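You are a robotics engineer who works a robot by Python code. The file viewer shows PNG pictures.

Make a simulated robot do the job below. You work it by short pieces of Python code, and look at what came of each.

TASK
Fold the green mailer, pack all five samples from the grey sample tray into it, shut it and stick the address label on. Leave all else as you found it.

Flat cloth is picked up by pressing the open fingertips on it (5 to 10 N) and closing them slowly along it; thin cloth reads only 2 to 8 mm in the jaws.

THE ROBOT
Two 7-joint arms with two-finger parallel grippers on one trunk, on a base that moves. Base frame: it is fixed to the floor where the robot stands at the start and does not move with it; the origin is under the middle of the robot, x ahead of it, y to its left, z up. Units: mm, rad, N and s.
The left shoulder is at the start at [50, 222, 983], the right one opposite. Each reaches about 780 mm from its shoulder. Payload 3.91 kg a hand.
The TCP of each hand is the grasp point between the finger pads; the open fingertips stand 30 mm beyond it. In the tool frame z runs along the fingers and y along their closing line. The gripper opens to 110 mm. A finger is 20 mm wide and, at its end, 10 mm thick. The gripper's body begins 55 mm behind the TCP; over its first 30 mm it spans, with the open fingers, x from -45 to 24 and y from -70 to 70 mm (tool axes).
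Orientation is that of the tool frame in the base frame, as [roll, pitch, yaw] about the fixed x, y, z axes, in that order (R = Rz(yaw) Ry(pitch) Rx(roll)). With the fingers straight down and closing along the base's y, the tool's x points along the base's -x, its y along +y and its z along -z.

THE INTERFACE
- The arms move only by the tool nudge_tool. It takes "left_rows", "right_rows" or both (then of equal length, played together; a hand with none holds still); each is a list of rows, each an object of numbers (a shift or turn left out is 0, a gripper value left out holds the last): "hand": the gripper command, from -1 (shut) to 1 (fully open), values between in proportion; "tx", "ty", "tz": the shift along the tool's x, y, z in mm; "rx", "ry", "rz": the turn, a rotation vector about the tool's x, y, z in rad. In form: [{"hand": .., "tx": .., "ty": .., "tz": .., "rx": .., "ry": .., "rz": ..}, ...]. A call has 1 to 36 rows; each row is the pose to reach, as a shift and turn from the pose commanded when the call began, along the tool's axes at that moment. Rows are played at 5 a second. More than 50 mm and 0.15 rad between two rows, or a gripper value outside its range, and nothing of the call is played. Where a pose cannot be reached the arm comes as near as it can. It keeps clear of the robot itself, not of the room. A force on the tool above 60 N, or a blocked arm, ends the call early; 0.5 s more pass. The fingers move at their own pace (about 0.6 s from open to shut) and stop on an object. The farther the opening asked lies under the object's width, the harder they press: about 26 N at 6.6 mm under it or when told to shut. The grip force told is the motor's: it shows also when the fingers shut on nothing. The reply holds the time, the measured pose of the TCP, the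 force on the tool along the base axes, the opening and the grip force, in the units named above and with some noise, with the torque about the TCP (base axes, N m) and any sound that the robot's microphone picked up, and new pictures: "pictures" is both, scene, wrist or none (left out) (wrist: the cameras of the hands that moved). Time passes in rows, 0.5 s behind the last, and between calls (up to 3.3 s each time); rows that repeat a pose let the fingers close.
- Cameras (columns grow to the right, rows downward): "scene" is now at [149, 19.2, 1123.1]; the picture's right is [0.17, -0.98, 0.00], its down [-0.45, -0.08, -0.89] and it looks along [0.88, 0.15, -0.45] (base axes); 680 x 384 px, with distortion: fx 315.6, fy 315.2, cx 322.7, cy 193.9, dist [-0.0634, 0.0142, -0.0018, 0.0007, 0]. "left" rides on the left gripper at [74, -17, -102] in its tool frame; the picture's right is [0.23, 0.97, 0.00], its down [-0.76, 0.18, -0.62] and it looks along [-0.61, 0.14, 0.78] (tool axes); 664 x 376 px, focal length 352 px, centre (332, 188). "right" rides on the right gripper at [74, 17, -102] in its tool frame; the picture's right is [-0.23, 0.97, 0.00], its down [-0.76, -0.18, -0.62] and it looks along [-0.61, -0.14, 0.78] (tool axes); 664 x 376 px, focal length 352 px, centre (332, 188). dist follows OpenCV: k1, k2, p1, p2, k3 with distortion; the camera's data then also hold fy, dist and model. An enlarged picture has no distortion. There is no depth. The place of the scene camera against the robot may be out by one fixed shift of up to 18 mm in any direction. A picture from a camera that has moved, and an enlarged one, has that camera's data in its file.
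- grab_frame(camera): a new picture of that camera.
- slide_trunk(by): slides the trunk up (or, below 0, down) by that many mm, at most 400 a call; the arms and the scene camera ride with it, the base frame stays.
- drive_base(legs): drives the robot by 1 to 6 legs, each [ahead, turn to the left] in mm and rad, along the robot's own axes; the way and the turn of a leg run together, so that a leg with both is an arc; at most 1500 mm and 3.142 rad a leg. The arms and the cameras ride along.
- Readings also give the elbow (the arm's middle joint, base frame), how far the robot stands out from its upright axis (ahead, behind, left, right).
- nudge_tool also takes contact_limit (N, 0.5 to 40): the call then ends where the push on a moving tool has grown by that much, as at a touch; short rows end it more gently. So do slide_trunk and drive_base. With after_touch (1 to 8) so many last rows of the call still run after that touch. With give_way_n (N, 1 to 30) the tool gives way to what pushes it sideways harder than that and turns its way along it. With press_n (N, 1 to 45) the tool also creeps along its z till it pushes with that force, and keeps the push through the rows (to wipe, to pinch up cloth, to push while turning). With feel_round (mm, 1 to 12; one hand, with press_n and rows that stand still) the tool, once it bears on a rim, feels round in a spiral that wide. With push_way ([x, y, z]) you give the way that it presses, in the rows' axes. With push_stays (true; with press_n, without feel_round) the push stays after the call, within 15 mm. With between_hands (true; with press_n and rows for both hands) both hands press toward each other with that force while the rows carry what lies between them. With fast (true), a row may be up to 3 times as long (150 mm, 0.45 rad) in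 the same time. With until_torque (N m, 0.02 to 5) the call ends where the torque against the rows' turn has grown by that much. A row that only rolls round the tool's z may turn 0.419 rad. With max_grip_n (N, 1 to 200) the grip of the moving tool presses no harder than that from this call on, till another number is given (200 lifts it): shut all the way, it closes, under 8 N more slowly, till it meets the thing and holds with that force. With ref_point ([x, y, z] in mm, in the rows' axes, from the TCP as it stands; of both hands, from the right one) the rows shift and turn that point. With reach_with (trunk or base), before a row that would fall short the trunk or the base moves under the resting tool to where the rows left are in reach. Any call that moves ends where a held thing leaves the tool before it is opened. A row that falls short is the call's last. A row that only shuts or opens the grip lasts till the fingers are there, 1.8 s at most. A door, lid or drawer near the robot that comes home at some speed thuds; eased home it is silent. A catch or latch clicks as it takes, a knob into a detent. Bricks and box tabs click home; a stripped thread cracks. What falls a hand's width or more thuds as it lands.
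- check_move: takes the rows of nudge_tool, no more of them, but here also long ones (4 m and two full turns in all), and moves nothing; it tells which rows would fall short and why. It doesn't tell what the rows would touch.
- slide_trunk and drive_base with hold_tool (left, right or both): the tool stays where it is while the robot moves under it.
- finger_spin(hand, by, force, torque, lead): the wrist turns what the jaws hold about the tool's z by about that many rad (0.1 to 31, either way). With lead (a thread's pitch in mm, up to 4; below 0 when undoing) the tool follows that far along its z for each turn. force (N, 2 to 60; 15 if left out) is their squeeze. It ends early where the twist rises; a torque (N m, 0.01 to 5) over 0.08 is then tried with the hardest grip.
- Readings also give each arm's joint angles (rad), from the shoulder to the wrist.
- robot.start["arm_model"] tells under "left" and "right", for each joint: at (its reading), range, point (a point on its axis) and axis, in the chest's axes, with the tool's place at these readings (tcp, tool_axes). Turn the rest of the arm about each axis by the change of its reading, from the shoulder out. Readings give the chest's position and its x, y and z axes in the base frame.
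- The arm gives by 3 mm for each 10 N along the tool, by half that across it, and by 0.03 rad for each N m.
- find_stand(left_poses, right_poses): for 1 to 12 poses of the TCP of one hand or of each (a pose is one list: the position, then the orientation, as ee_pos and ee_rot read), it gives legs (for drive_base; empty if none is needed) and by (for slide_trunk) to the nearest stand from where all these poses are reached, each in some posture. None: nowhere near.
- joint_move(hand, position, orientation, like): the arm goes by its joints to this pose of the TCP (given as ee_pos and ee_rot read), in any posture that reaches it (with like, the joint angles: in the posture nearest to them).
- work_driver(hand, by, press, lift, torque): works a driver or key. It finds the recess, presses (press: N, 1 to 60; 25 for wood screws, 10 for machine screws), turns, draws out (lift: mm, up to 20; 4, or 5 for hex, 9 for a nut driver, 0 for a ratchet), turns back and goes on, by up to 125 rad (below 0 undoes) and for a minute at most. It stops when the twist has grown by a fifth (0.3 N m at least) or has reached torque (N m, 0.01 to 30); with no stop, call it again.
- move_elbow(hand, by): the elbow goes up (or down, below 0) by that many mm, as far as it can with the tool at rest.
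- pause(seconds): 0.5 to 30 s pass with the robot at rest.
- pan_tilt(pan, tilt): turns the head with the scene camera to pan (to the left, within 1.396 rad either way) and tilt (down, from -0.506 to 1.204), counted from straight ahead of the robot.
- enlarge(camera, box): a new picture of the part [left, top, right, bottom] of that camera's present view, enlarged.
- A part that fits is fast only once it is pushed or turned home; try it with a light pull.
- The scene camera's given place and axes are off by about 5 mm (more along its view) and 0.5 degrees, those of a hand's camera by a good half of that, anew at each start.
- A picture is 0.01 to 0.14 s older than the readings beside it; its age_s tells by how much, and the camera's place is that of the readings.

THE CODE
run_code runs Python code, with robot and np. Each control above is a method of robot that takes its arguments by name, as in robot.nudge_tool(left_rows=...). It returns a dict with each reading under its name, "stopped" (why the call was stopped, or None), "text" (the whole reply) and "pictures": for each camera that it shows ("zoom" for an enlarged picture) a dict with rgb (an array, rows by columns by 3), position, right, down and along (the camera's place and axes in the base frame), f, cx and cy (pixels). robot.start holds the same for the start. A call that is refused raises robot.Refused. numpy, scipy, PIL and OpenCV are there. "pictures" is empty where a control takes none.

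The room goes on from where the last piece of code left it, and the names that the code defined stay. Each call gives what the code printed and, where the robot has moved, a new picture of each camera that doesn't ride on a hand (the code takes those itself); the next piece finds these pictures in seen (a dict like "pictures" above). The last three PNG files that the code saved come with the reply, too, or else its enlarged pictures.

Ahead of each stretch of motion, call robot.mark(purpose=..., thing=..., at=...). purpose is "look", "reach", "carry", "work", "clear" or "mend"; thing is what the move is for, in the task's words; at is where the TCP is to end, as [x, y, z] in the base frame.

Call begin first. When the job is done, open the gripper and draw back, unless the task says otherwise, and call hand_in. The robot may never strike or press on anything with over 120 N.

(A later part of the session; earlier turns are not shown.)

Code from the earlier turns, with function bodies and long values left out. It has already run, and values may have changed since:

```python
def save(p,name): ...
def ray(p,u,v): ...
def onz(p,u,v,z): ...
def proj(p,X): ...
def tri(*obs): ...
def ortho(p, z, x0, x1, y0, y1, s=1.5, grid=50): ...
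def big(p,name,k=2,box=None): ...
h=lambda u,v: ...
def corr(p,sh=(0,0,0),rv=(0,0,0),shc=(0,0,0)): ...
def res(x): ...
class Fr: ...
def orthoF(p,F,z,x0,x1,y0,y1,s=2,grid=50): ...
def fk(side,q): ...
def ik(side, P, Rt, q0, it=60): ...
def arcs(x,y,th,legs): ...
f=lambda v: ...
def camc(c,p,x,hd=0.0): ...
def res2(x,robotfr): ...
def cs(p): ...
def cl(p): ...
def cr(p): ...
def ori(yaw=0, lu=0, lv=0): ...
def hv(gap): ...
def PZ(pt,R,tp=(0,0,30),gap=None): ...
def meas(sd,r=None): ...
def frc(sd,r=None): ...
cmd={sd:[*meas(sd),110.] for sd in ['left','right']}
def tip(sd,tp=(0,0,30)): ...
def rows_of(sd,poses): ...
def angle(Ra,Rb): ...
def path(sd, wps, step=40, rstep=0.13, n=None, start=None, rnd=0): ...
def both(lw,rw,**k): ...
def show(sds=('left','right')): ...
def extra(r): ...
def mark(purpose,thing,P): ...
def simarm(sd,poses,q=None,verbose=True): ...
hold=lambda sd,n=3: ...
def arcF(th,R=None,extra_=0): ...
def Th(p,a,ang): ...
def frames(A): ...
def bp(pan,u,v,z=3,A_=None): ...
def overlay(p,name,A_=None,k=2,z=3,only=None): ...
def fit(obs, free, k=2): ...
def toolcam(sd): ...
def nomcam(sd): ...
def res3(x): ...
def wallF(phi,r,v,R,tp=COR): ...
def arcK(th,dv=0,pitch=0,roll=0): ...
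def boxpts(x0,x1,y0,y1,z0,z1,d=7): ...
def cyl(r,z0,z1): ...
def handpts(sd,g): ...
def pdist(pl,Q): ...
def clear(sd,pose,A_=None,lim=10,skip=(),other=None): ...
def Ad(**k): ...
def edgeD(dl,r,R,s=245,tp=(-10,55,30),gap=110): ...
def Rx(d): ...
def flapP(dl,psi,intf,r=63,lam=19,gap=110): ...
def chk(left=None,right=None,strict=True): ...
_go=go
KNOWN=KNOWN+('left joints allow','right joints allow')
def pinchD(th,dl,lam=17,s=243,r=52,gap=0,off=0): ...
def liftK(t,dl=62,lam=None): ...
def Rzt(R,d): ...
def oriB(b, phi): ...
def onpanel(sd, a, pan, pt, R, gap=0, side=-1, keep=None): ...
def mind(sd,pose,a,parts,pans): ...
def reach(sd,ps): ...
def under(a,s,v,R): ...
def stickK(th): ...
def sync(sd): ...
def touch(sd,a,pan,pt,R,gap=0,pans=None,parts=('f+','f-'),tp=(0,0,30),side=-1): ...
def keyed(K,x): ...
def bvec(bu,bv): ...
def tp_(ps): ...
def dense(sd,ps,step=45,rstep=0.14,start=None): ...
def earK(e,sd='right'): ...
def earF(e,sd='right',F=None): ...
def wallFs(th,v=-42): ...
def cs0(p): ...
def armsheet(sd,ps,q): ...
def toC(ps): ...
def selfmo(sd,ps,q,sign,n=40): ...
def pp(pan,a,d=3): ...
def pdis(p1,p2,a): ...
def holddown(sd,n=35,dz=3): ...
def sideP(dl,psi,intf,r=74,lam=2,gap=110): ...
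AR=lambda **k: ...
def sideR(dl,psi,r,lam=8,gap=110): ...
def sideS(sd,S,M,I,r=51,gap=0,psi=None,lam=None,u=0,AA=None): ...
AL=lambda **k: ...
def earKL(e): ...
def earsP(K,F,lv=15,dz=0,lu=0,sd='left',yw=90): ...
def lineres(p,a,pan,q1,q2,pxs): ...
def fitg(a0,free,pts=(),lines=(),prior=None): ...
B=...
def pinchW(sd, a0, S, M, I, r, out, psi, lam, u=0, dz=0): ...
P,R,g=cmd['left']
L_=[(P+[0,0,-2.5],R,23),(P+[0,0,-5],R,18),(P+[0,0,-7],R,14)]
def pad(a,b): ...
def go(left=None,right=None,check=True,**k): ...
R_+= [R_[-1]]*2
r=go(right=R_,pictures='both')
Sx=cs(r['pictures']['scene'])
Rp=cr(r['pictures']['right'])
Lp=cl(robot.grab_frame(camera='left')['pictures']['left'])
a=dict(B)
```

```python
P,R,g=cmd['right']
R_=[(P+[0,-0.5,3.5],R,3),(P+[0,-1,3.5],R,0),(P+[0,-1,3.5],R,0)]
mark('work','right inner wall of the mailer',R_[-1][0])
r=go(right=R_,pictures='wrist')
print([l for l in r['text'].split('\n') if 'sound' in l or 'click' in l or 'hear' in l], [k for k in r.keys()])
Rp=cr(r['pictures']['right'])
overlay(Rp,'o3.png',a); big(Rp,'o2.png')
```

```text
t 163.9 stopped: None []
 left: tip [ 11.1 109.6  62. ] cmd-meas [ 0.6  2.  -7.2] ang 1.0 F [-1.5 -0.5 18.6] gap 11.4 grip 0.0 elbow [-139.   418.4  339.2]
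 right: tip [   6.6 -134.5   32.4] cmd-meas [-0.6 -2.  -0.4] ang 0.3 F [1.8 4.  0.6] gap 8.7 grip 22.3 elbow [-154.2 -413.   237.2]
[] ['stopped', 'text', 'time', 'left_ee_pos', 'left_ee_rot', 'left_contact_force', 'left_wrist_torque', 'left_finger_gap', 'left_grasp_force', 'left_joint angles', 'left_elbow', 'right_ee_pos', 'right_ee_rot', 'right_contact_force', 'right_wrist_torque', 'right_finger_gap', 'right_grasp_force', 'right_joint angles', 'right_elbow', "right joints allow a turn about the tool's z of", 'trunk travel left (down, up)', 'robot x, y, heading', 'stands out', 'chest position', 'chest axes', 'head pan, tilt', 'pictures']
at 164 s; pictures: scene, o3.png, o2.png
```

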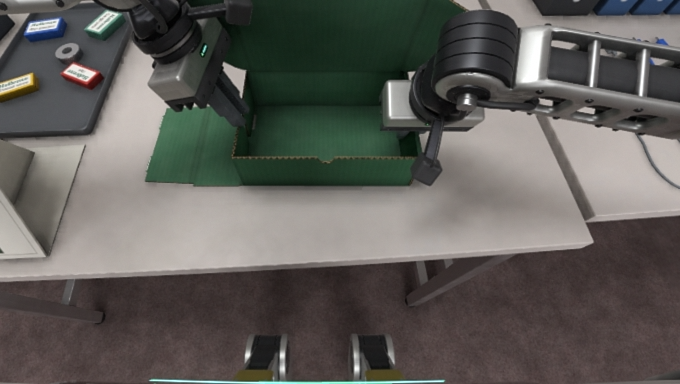

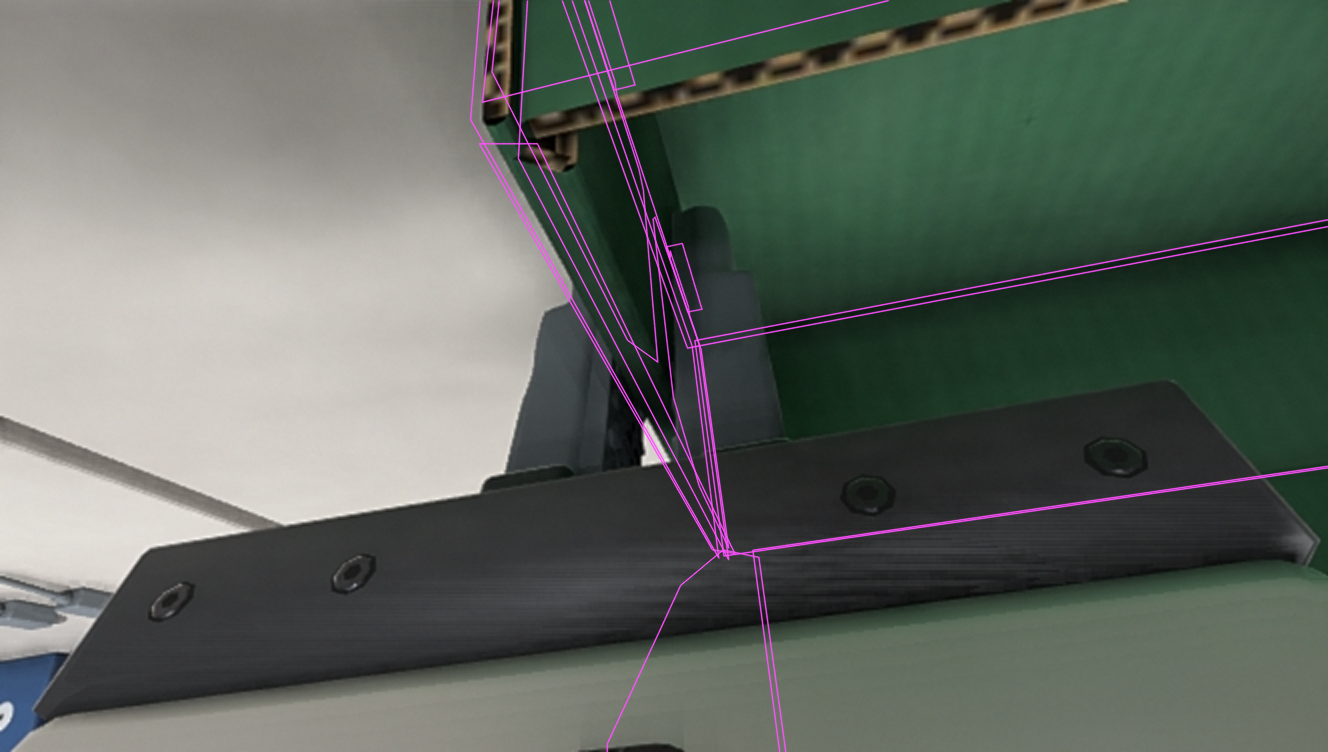

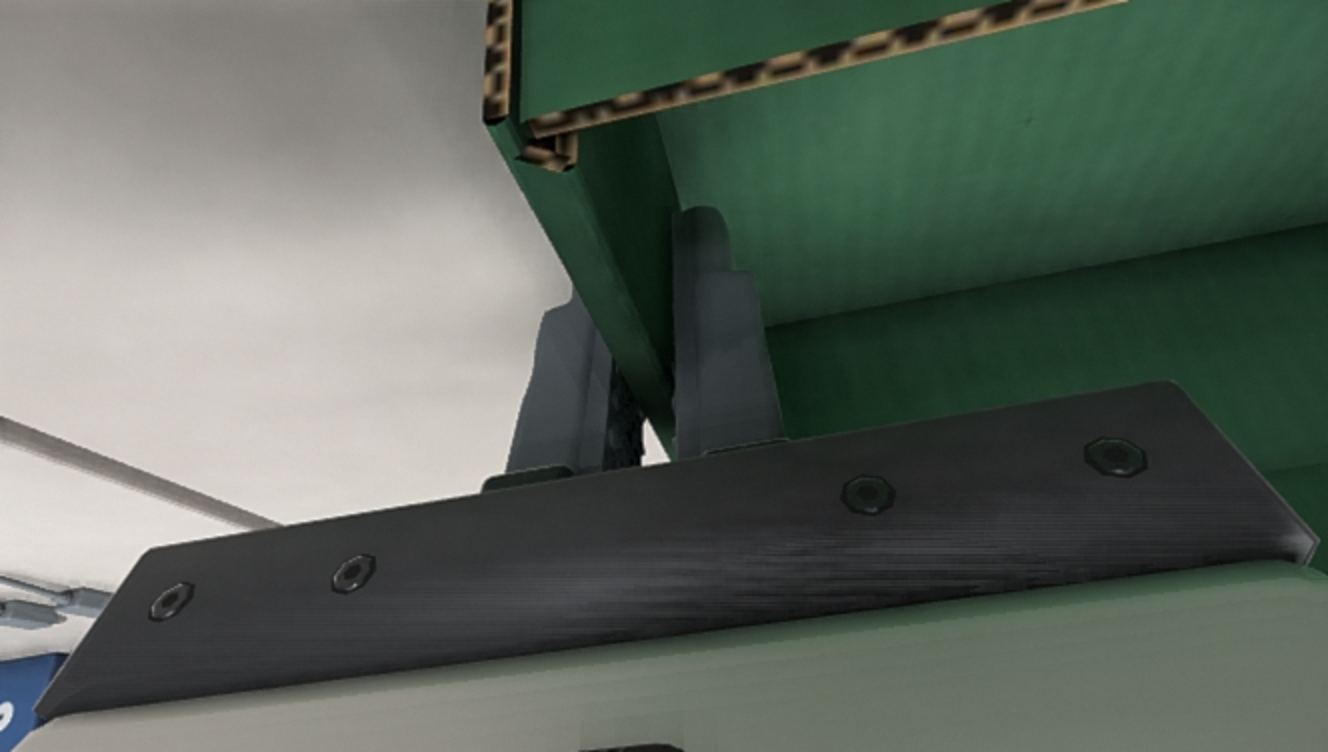

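```python
Z=cr(robot.enlarge(camera='right',box=[225,0,385,120])['pictures']['zoom'])
rgb=np.asarray(Z['rgb']).astype(float); Z2=dict(Z); Z2['rgb']=np.clip(255*(rgb/255)**0.6,0,255)
big(Z2,'o1.png'); 
a=dict(B); a.update(SR=90,MR=72,IR=108,KER=90,FER=90,F=88)
overlay(Z2,'o2.png',a,z=0,only=['SR','MR','IR','F','s1R','s2R'])
Zs=cs(robot.enlarge(camera='scene',box=[360,60,480,200])['pictures']['zoom']); Z3=dict(Zs); Z3['rgb']=np.clip(255*(np.asarray(Zs['rgb'])/255)**0.6,0,255); big(Z3,'o3.png')
print(Z['rgb'].shape)
```

```text
(376, 664, 3)
at 164 s; pictures: o1.png, o2.png, o3.png
```

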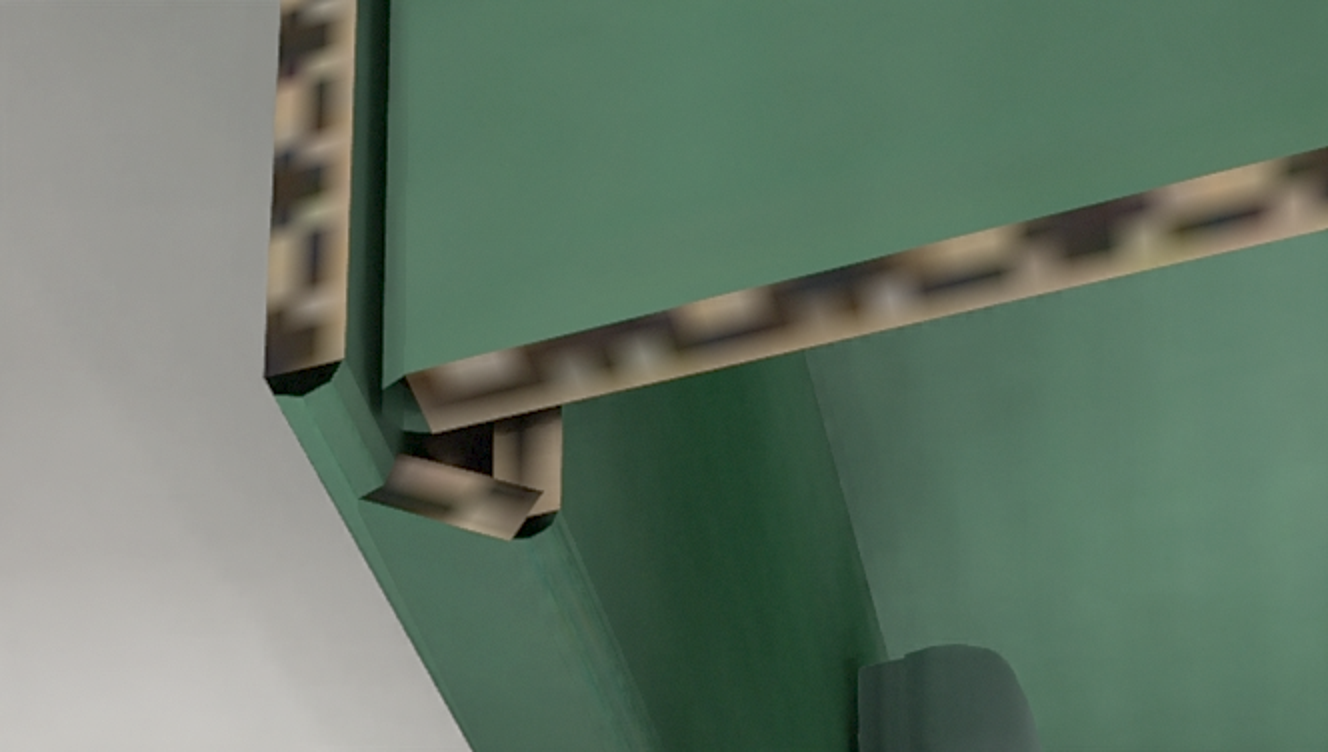

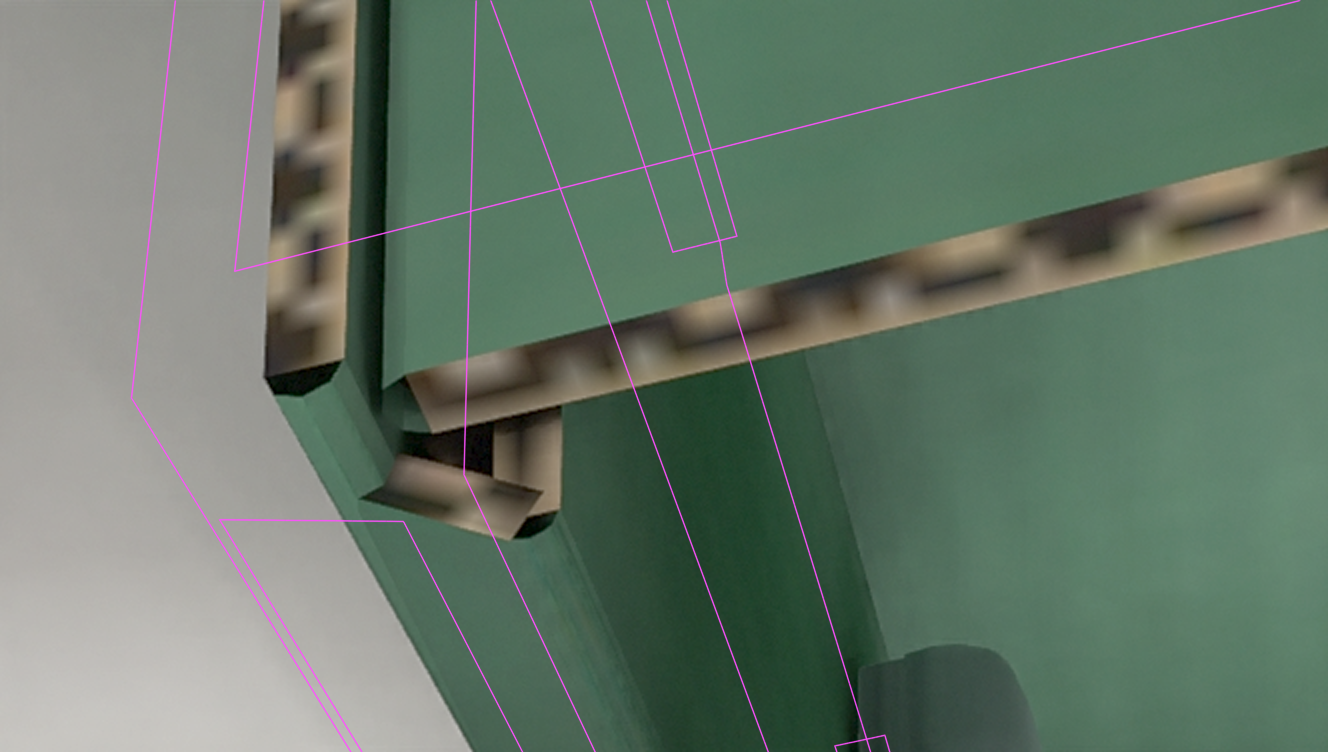

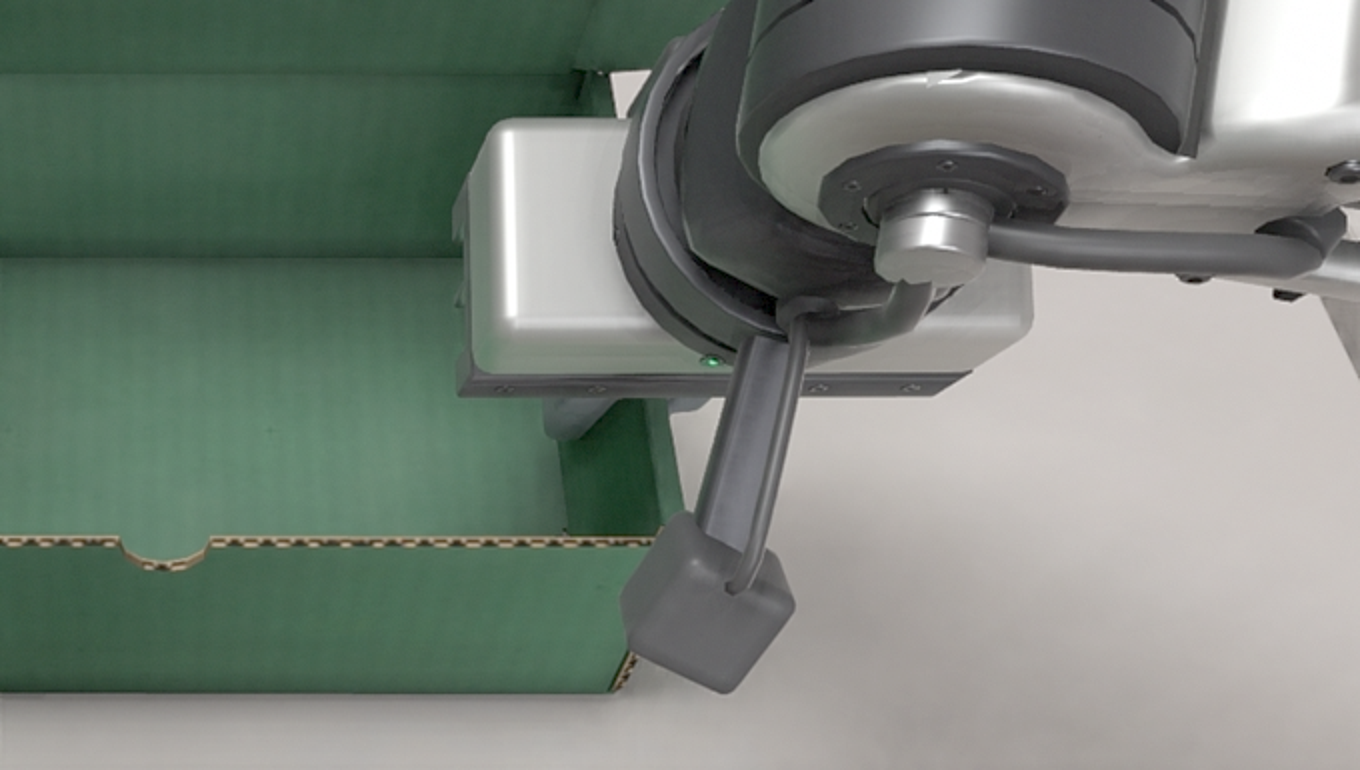

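```python
P,R,g=cmd['right']
R_=[(P+[0,1,-d],R,0) for d in (4,8,12,15,15,15)]
mark('work','right inner wall of the mailer',R_[-1][0])
r=go(right=R_,max_grip_n=15)
def snd(r): return [l for l in r['text'].split('\n') if any(w in l.lower() for w in ('sound','click','hear','thud'))]
print(snd(r))
def zoomg(cam,box,name,g=0.6):
    Z={'right':cr,'left':cl,'scene':cs}[cam](robot.enlarge(camera=cam,box=box)['pictures']['zoom']); Z2=dict(Z); Z2['rgb']=np.clip(255*(np.asarray(Z['rgb'])/255)**g,0,255); big(Z2,name); return Z2
Z=zoomg('right',[225,0,385,120],'o1.png')
```

```text
t 165.3 stopped: None []
 left: tip [ 11.1 109.7  61.9] cmd-meas [ 0.7  2.  -7.1] ang 1.1 F [-0.1 -0.6 16.1] gap 11.4 grip 0.0 elbow [-140.2  415.4  340.5]
 right: tip [   6.7 -132.5   25.1] cmd-meas [-0.3 -3.1 -7.9] ang 1.0 F [-1.1 -0.7 16.5] gap 8.6 grip 14.5 elbow [-156.4 -411.9  231.5]
[]
at 165 s; pictures: scene, o1.png
```

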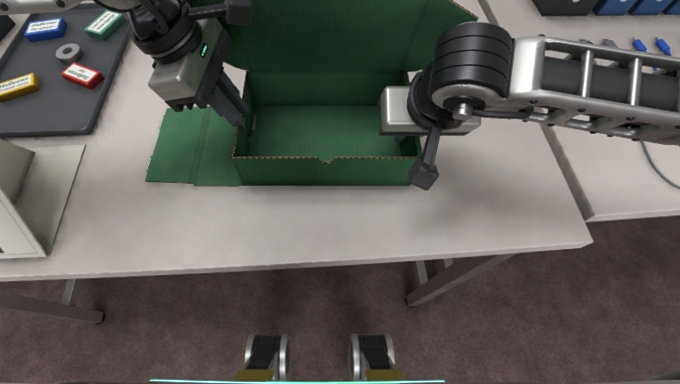

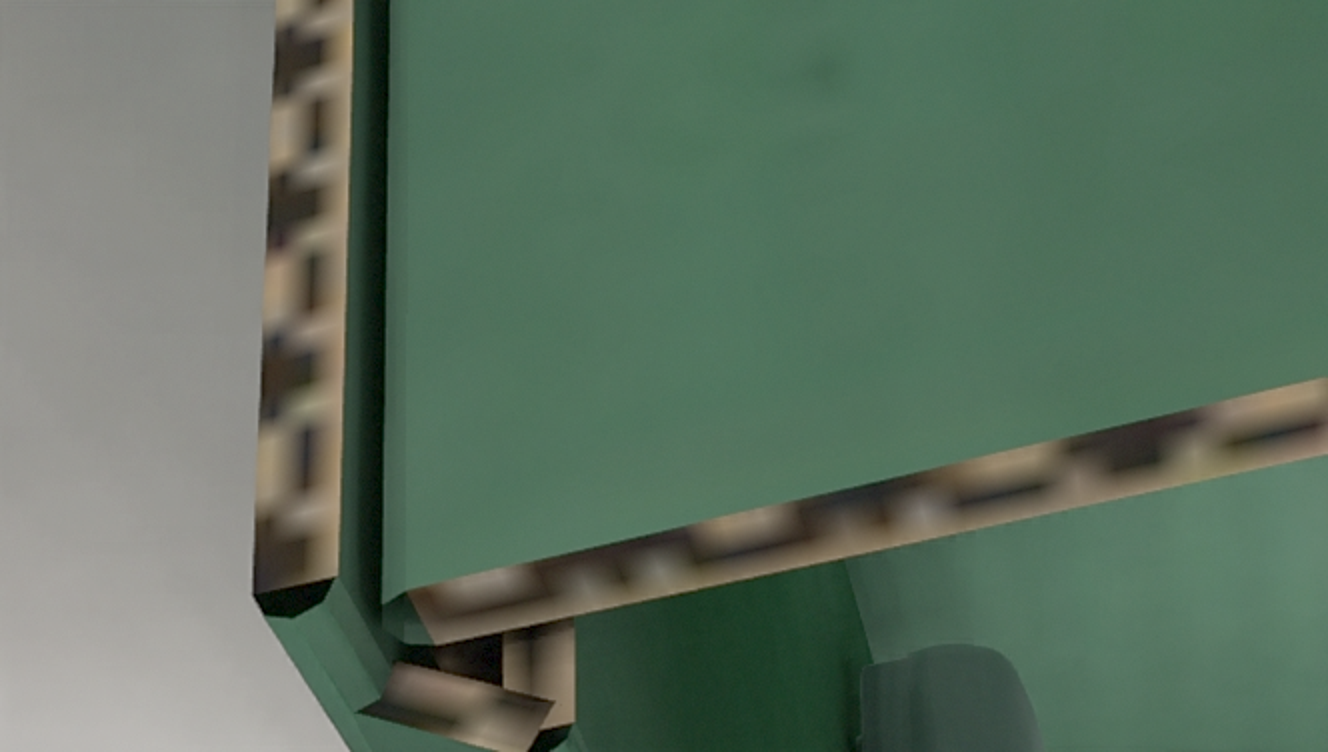

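```python
vv=-134.0
R_=[PZ([u,vv,z],ori(0,-lam,0),gap=0) for u,z,lam in [(8.5,21,25.5),(11,22,29),(13,21,32),(14,16,32),(14.5,12,32),(15,8,32),(15,5,32),(15,5,32)]]
a=dict(B); a.update(SR=90,MR=72,IR=108,KER=90,FER=90,F=88,v=-11)
for ps in R_[2:4]: print(clear('right',ps,a,lim=8,skip=('SR','KER','FER')))
mark('work','right inner wall of the mailer',R_[-1][0])
r=go(right=R_,max_grip_n=10,pictures='wrist')
print(snd(r))
Rp=cr(r['pictures']['right']); big(Rp,'o2.png')
```

```text
['f+-MR -1', 'f+-IR -0', 'f--MR -1', 'f--IR 2', 'body-MR 2', 'body-IR 2']
['f+-base 8', 'f+-MR -1', 'f+-IR -0', 'f--base 8', 'f--MR -1', 'f--IR 2', 'body-MR -0', 'body-IR -1']
t 167.1 stopped: None []
 left: tip [ 11.  109.8  62. ] cmd-meas [ 0.9  1.9 -7.2] ang 1.1 F [ 0.7  0.3 15.2] gap 11.5 grip 0.0 elbow [-137.3  418.   335.2]
 right: tip [  12.  -134.6   17.8] cmd-meas [  2.9   0.6 -12.9] ang 0.2 F [-6.  -5.6 28. ] gap 9.5 grip 11.4 elbow [-164.3 -414.8  220.6]
[]
at 167 s; pictures: scene, o2.png
```

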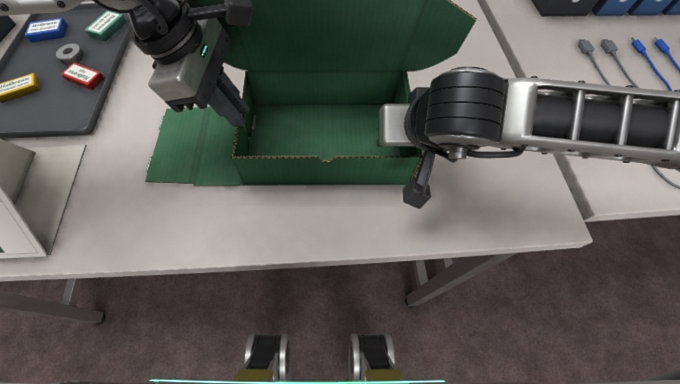

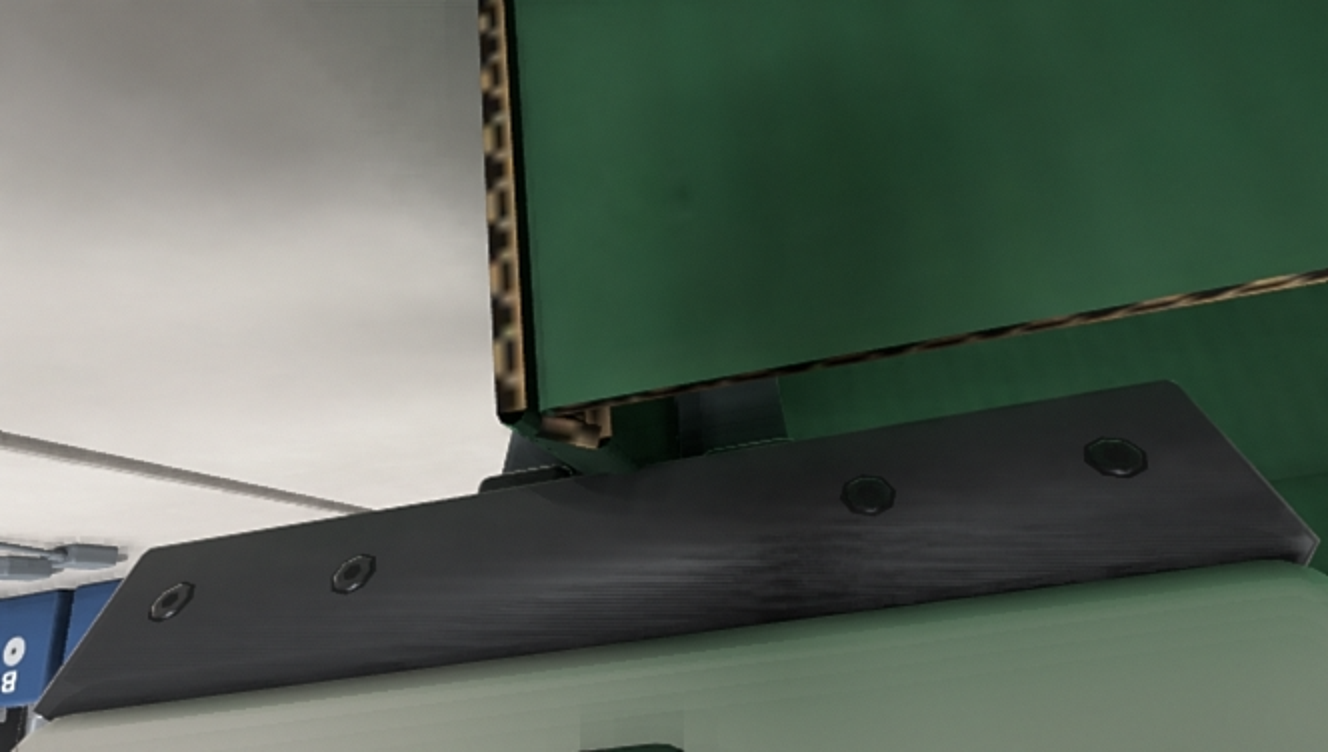

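```python
Z=zoomg('right',[232,175,342,250],'o1.png',0.5)
Zs=zoomg('scene',[350,70,460,200],'o2.png',0.55)
print(r['text'][:400])
```

```text
time: 167.1
left_ee_pos: [722.8, 101.2, 949.4]
left_ee_rot: [-3.073, -0.321, -1.431]
left_contact_force: [0.6, 0.5, 15.2]
left_wrist_torque: [-0.11, -0.13, 0.02]
left_finger_gap: 11.5
left_grasp_force: 0.0
left_joint angles: [1.656, 0.777, -1.874, 1.859, -1.412, 1.03, -0.717]
left_elbow: [490.9, 340.5, 1194.2]
right_ee_pos: [786.5, -145.1, 902.3]
right_ee_rot: [-3.139, 0.556, -2.829]
right_contact
at 168 s; pictures: o1.png, o2.png
```

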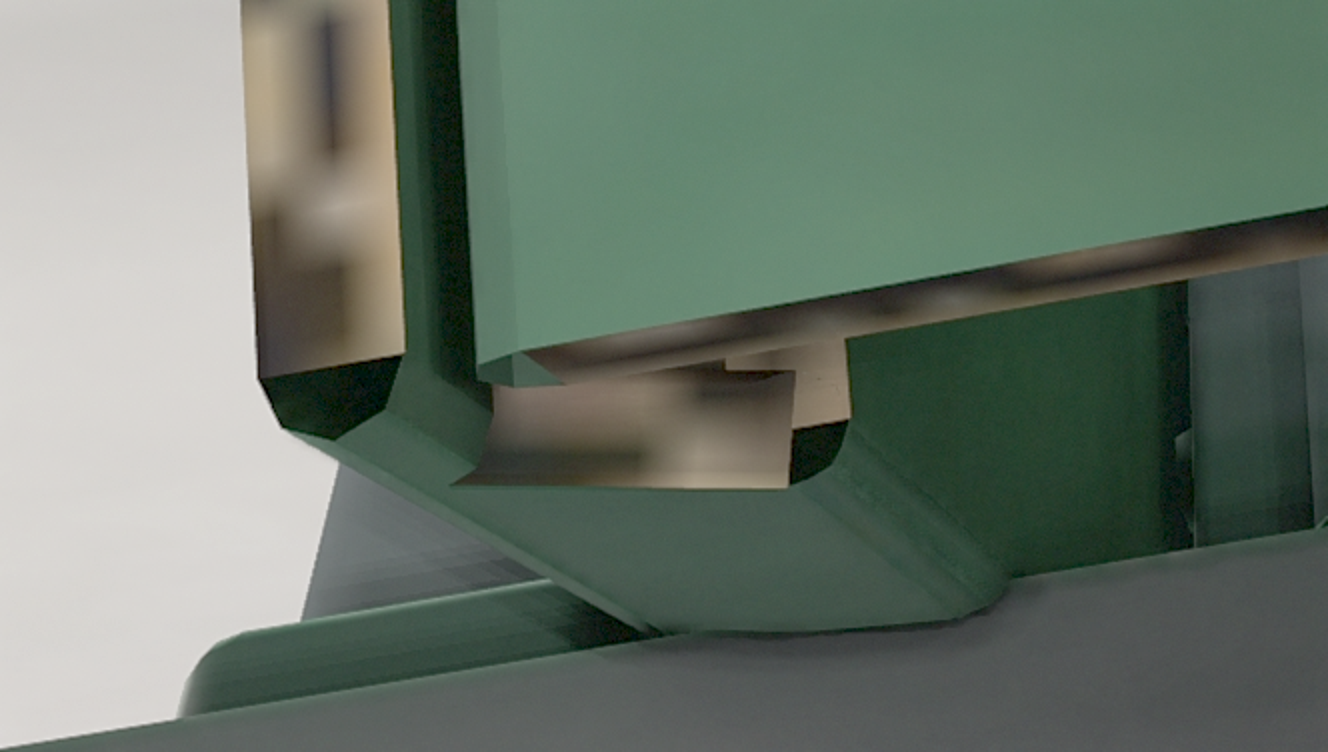

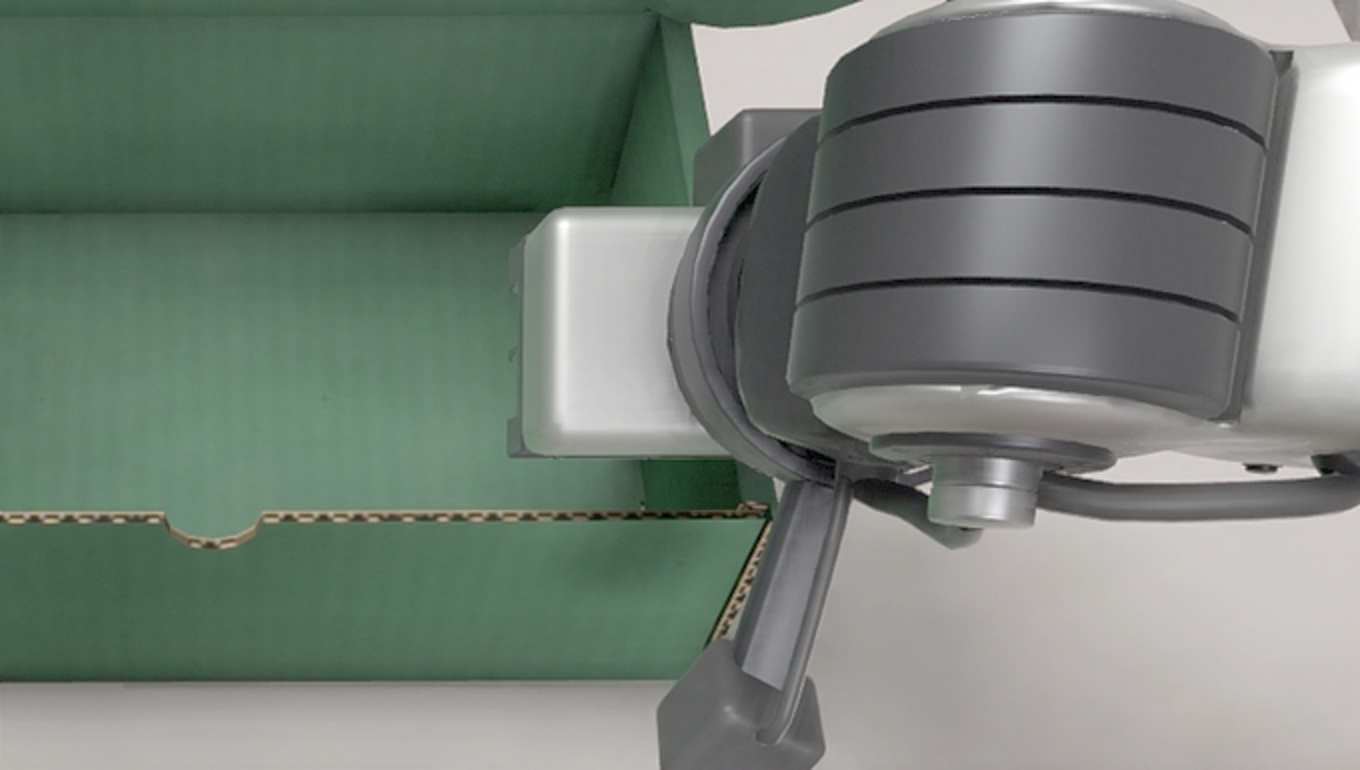

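```python
R32=ori(0,-32,0)
R_=[PZ([u,v_,z],R32,gap=0) for u,v_,z in [(13,-135.5,13),(12,-136.5,16),(12,-136.5,16),(12,-136.5,16),(12,-136.5,10),(12,-136.5,5),(12,-136.5,0),(12,-136.5,0)]]
mark('work','right inner wall of the mailer',R_[-1][0])
r=go(right=R_,max_grip_n=200)
print(snd(r)); print(r['text'][:200])
Z=zoomg('right',[232,175,342,250],'o1.png',0.5)
Zs=zoomg('scene',[350,70,460,200],'o2.png',0.55)
```

```text
t 169.5 stopped: None []
 left: tip [ 11.  109.8  61.8] cmd-meas [ 1.   1.8 -7. ] ang 1.2 F [ 0.9 -0.2 16.2] gap 11.5 grip 0.0 elbow [-137.3  418.   335.2]
 right: tip [  10.7 -134.4   16.6] cmd-meas [  1.1  -2.1 -16.7] ang 0.4 F [-1.  -1.2 36. ] gap 9.2 grip 25.4 elbow [-167.1 -415.7  226.6]
[]
time: 169.5
left_ee_pos: [722.7, 101.3, 949.2]
left_ee_rot: [-3.073, -0.323, -1.431]
left_contact_force: [0.9, 0.1, 16.2]
left_wrist_torque: [-0.09, -0.11, 0.08]
left_finger_gap: 11.5
left_grasp_force
at 170 s; pictures: scene, o1.png, o2.png
```

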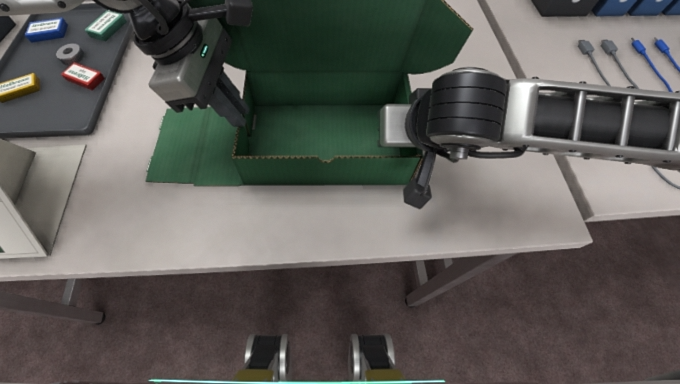

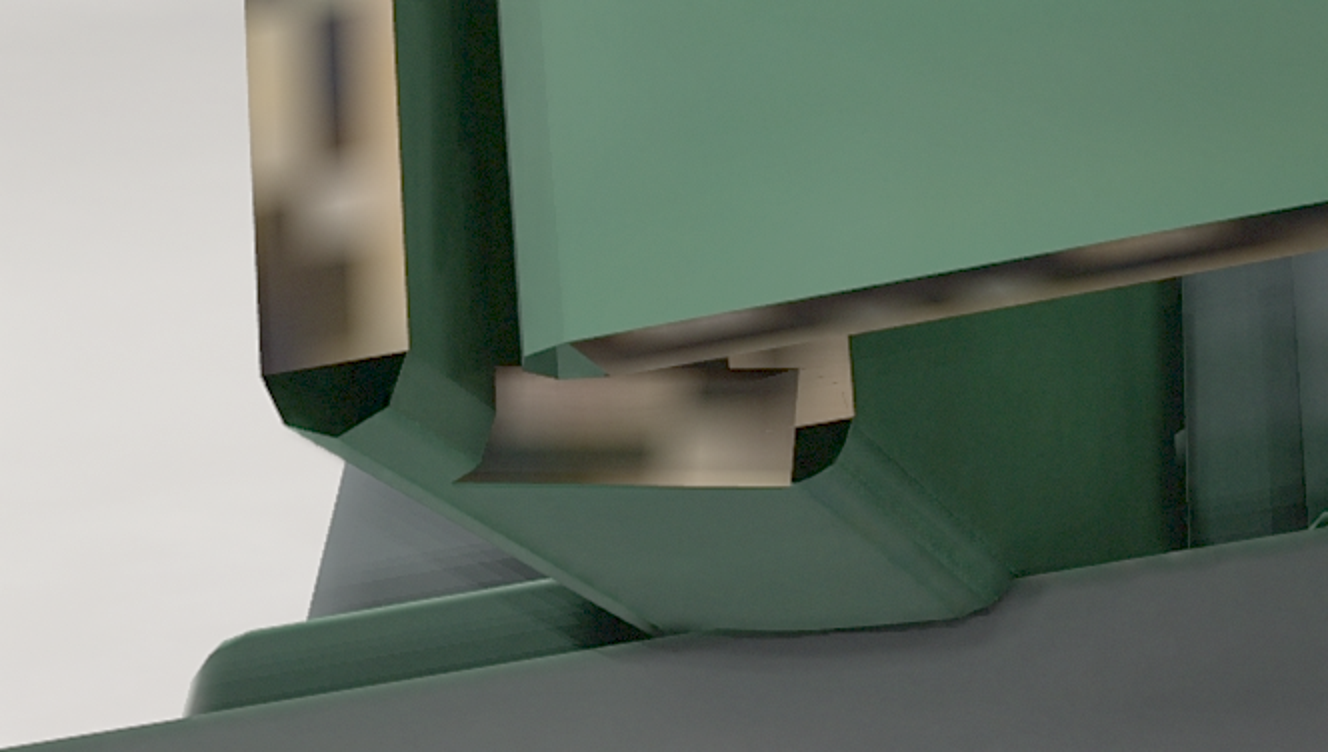

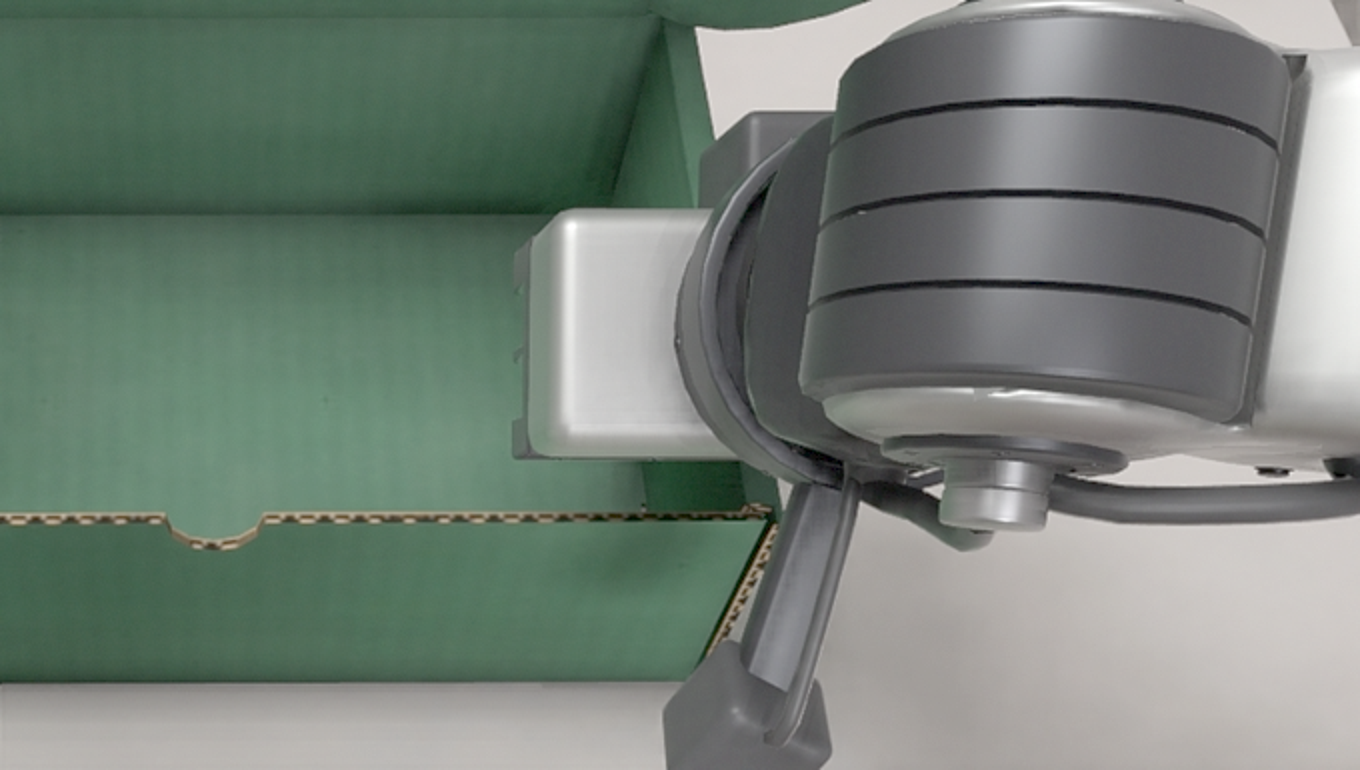

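```python
R_=[PZ([12,v_,z],Rx(ps_)@R32,gap=0) for v_,z,ps_ in [(-136,9,-1),(-136.5,14,-3),(-137,14,-5),(-137,8,-5),(-137,1,-5),(-137,-4,-5),(-137,-4,-5),(-137,-4,-5)]]
mark('work','right inner wall of the mailer',R_[-1][0])
r=go(right=R_,max_grip_n=12)
print(snd(r)); print(r['text'][:100])
Z=zoomg('right',[232,175,342,250],'o1.png',0.5)
Zs=zoomg('scene',[370,120,440,180],'o2.png',0.55)
```

```text
t 171.2 stopped: None []
 left: tip [ 10.8 109.5  61.7] cmd-meas [ 1.1  2.2 -6.9] ang 1.1 F [ 1.9  0.4 15.1] gap 11.4 grip 0.0 elbow [-137.3  418.   335.2]
 right: tip [  10.7 -134.6   13.3] cmd-meas [  1.2  -1.2 -17.5] ang 2.3 F [ -2.1 -10.5  42.7] gap 10.9 grip 12.6 elbow [-159.6 -407.7  221.1]
[]
time: 171.2
left_ee_pos: [722.7, 100.9, 949.1]
left_ee_rot: [-3.073, -0.32, -1.431]
left_contact_for
at 171 s; pictures: scene, o1.png, o2.png
```

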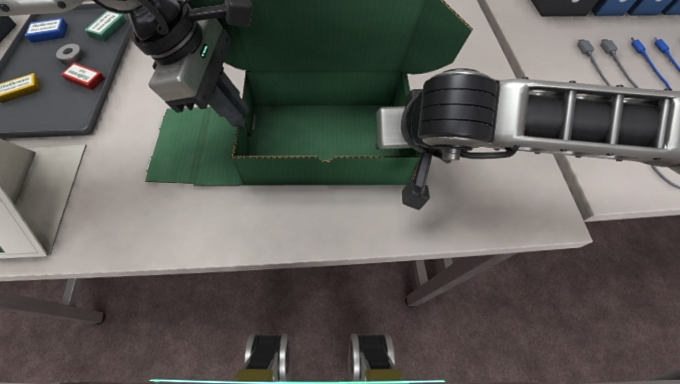

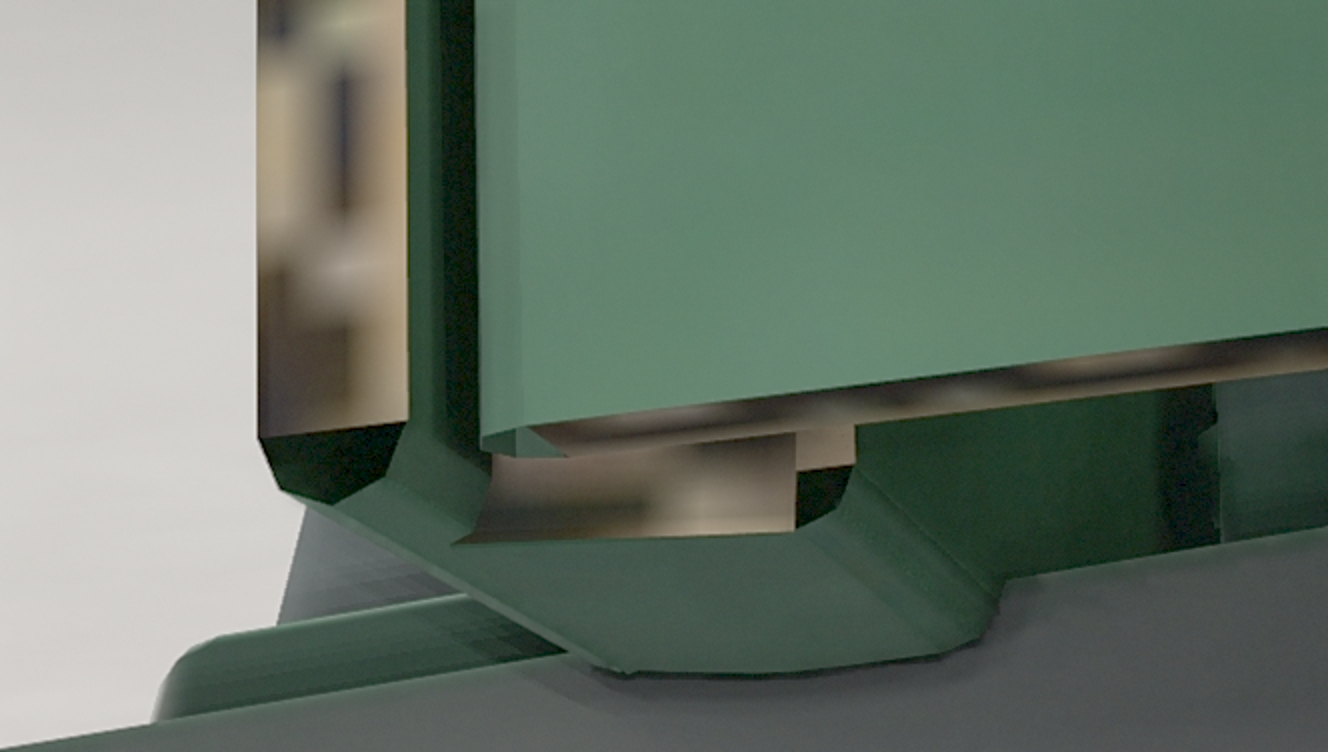

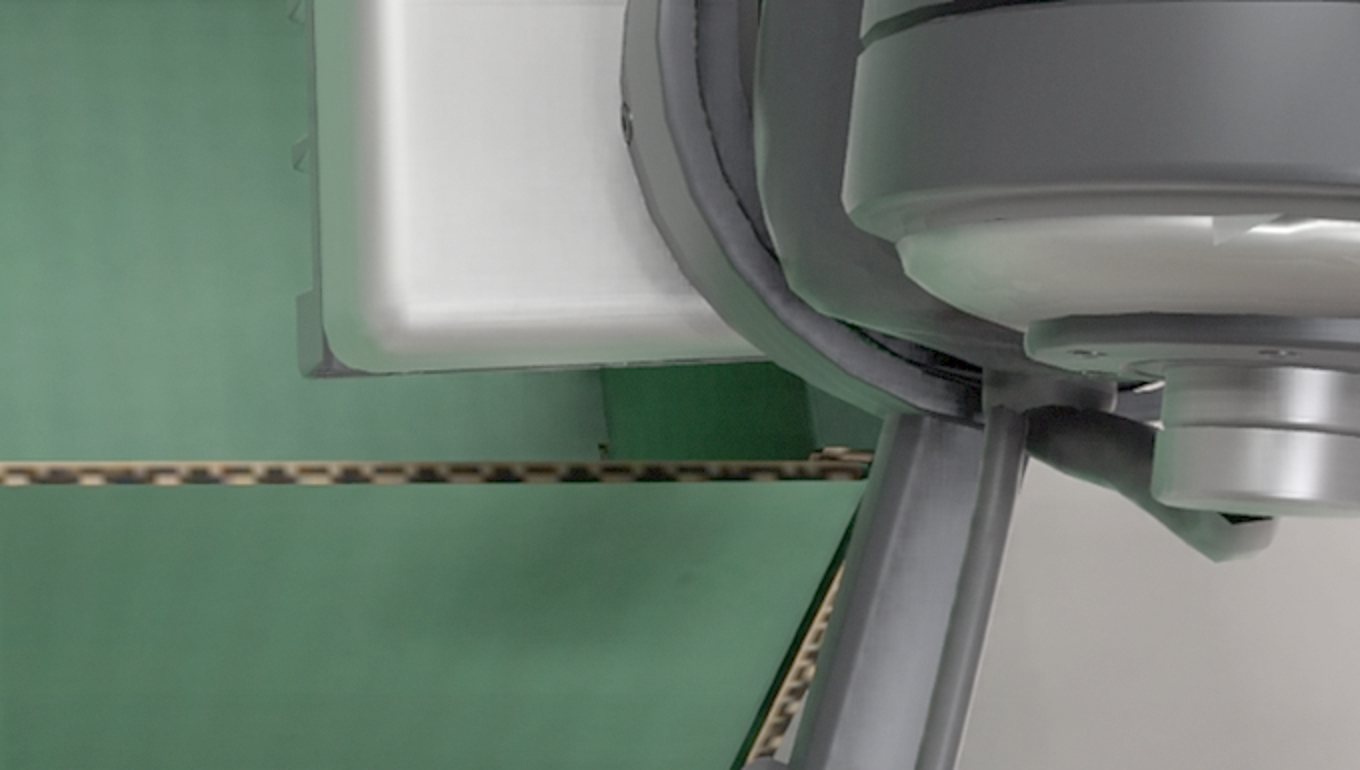

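```python
Z=zoomg('left',[215,90,325,152],'o1.png',0.5)
Zs=zoomg('scene',[385,135,415,165],'o2.png',0.55)
Zs2=zoomg('scene',[135,100,215,190],'o3.png',0.7)
print(KNOWN)
```

```text
('time', 'left_', 'right_', 'trunk', 'robot x', 'stands', 'chest', 'head pan', 'left joints allow', 'right joints allow')
at 171 s; pictures: o1.png, o2.png, o3.png
```

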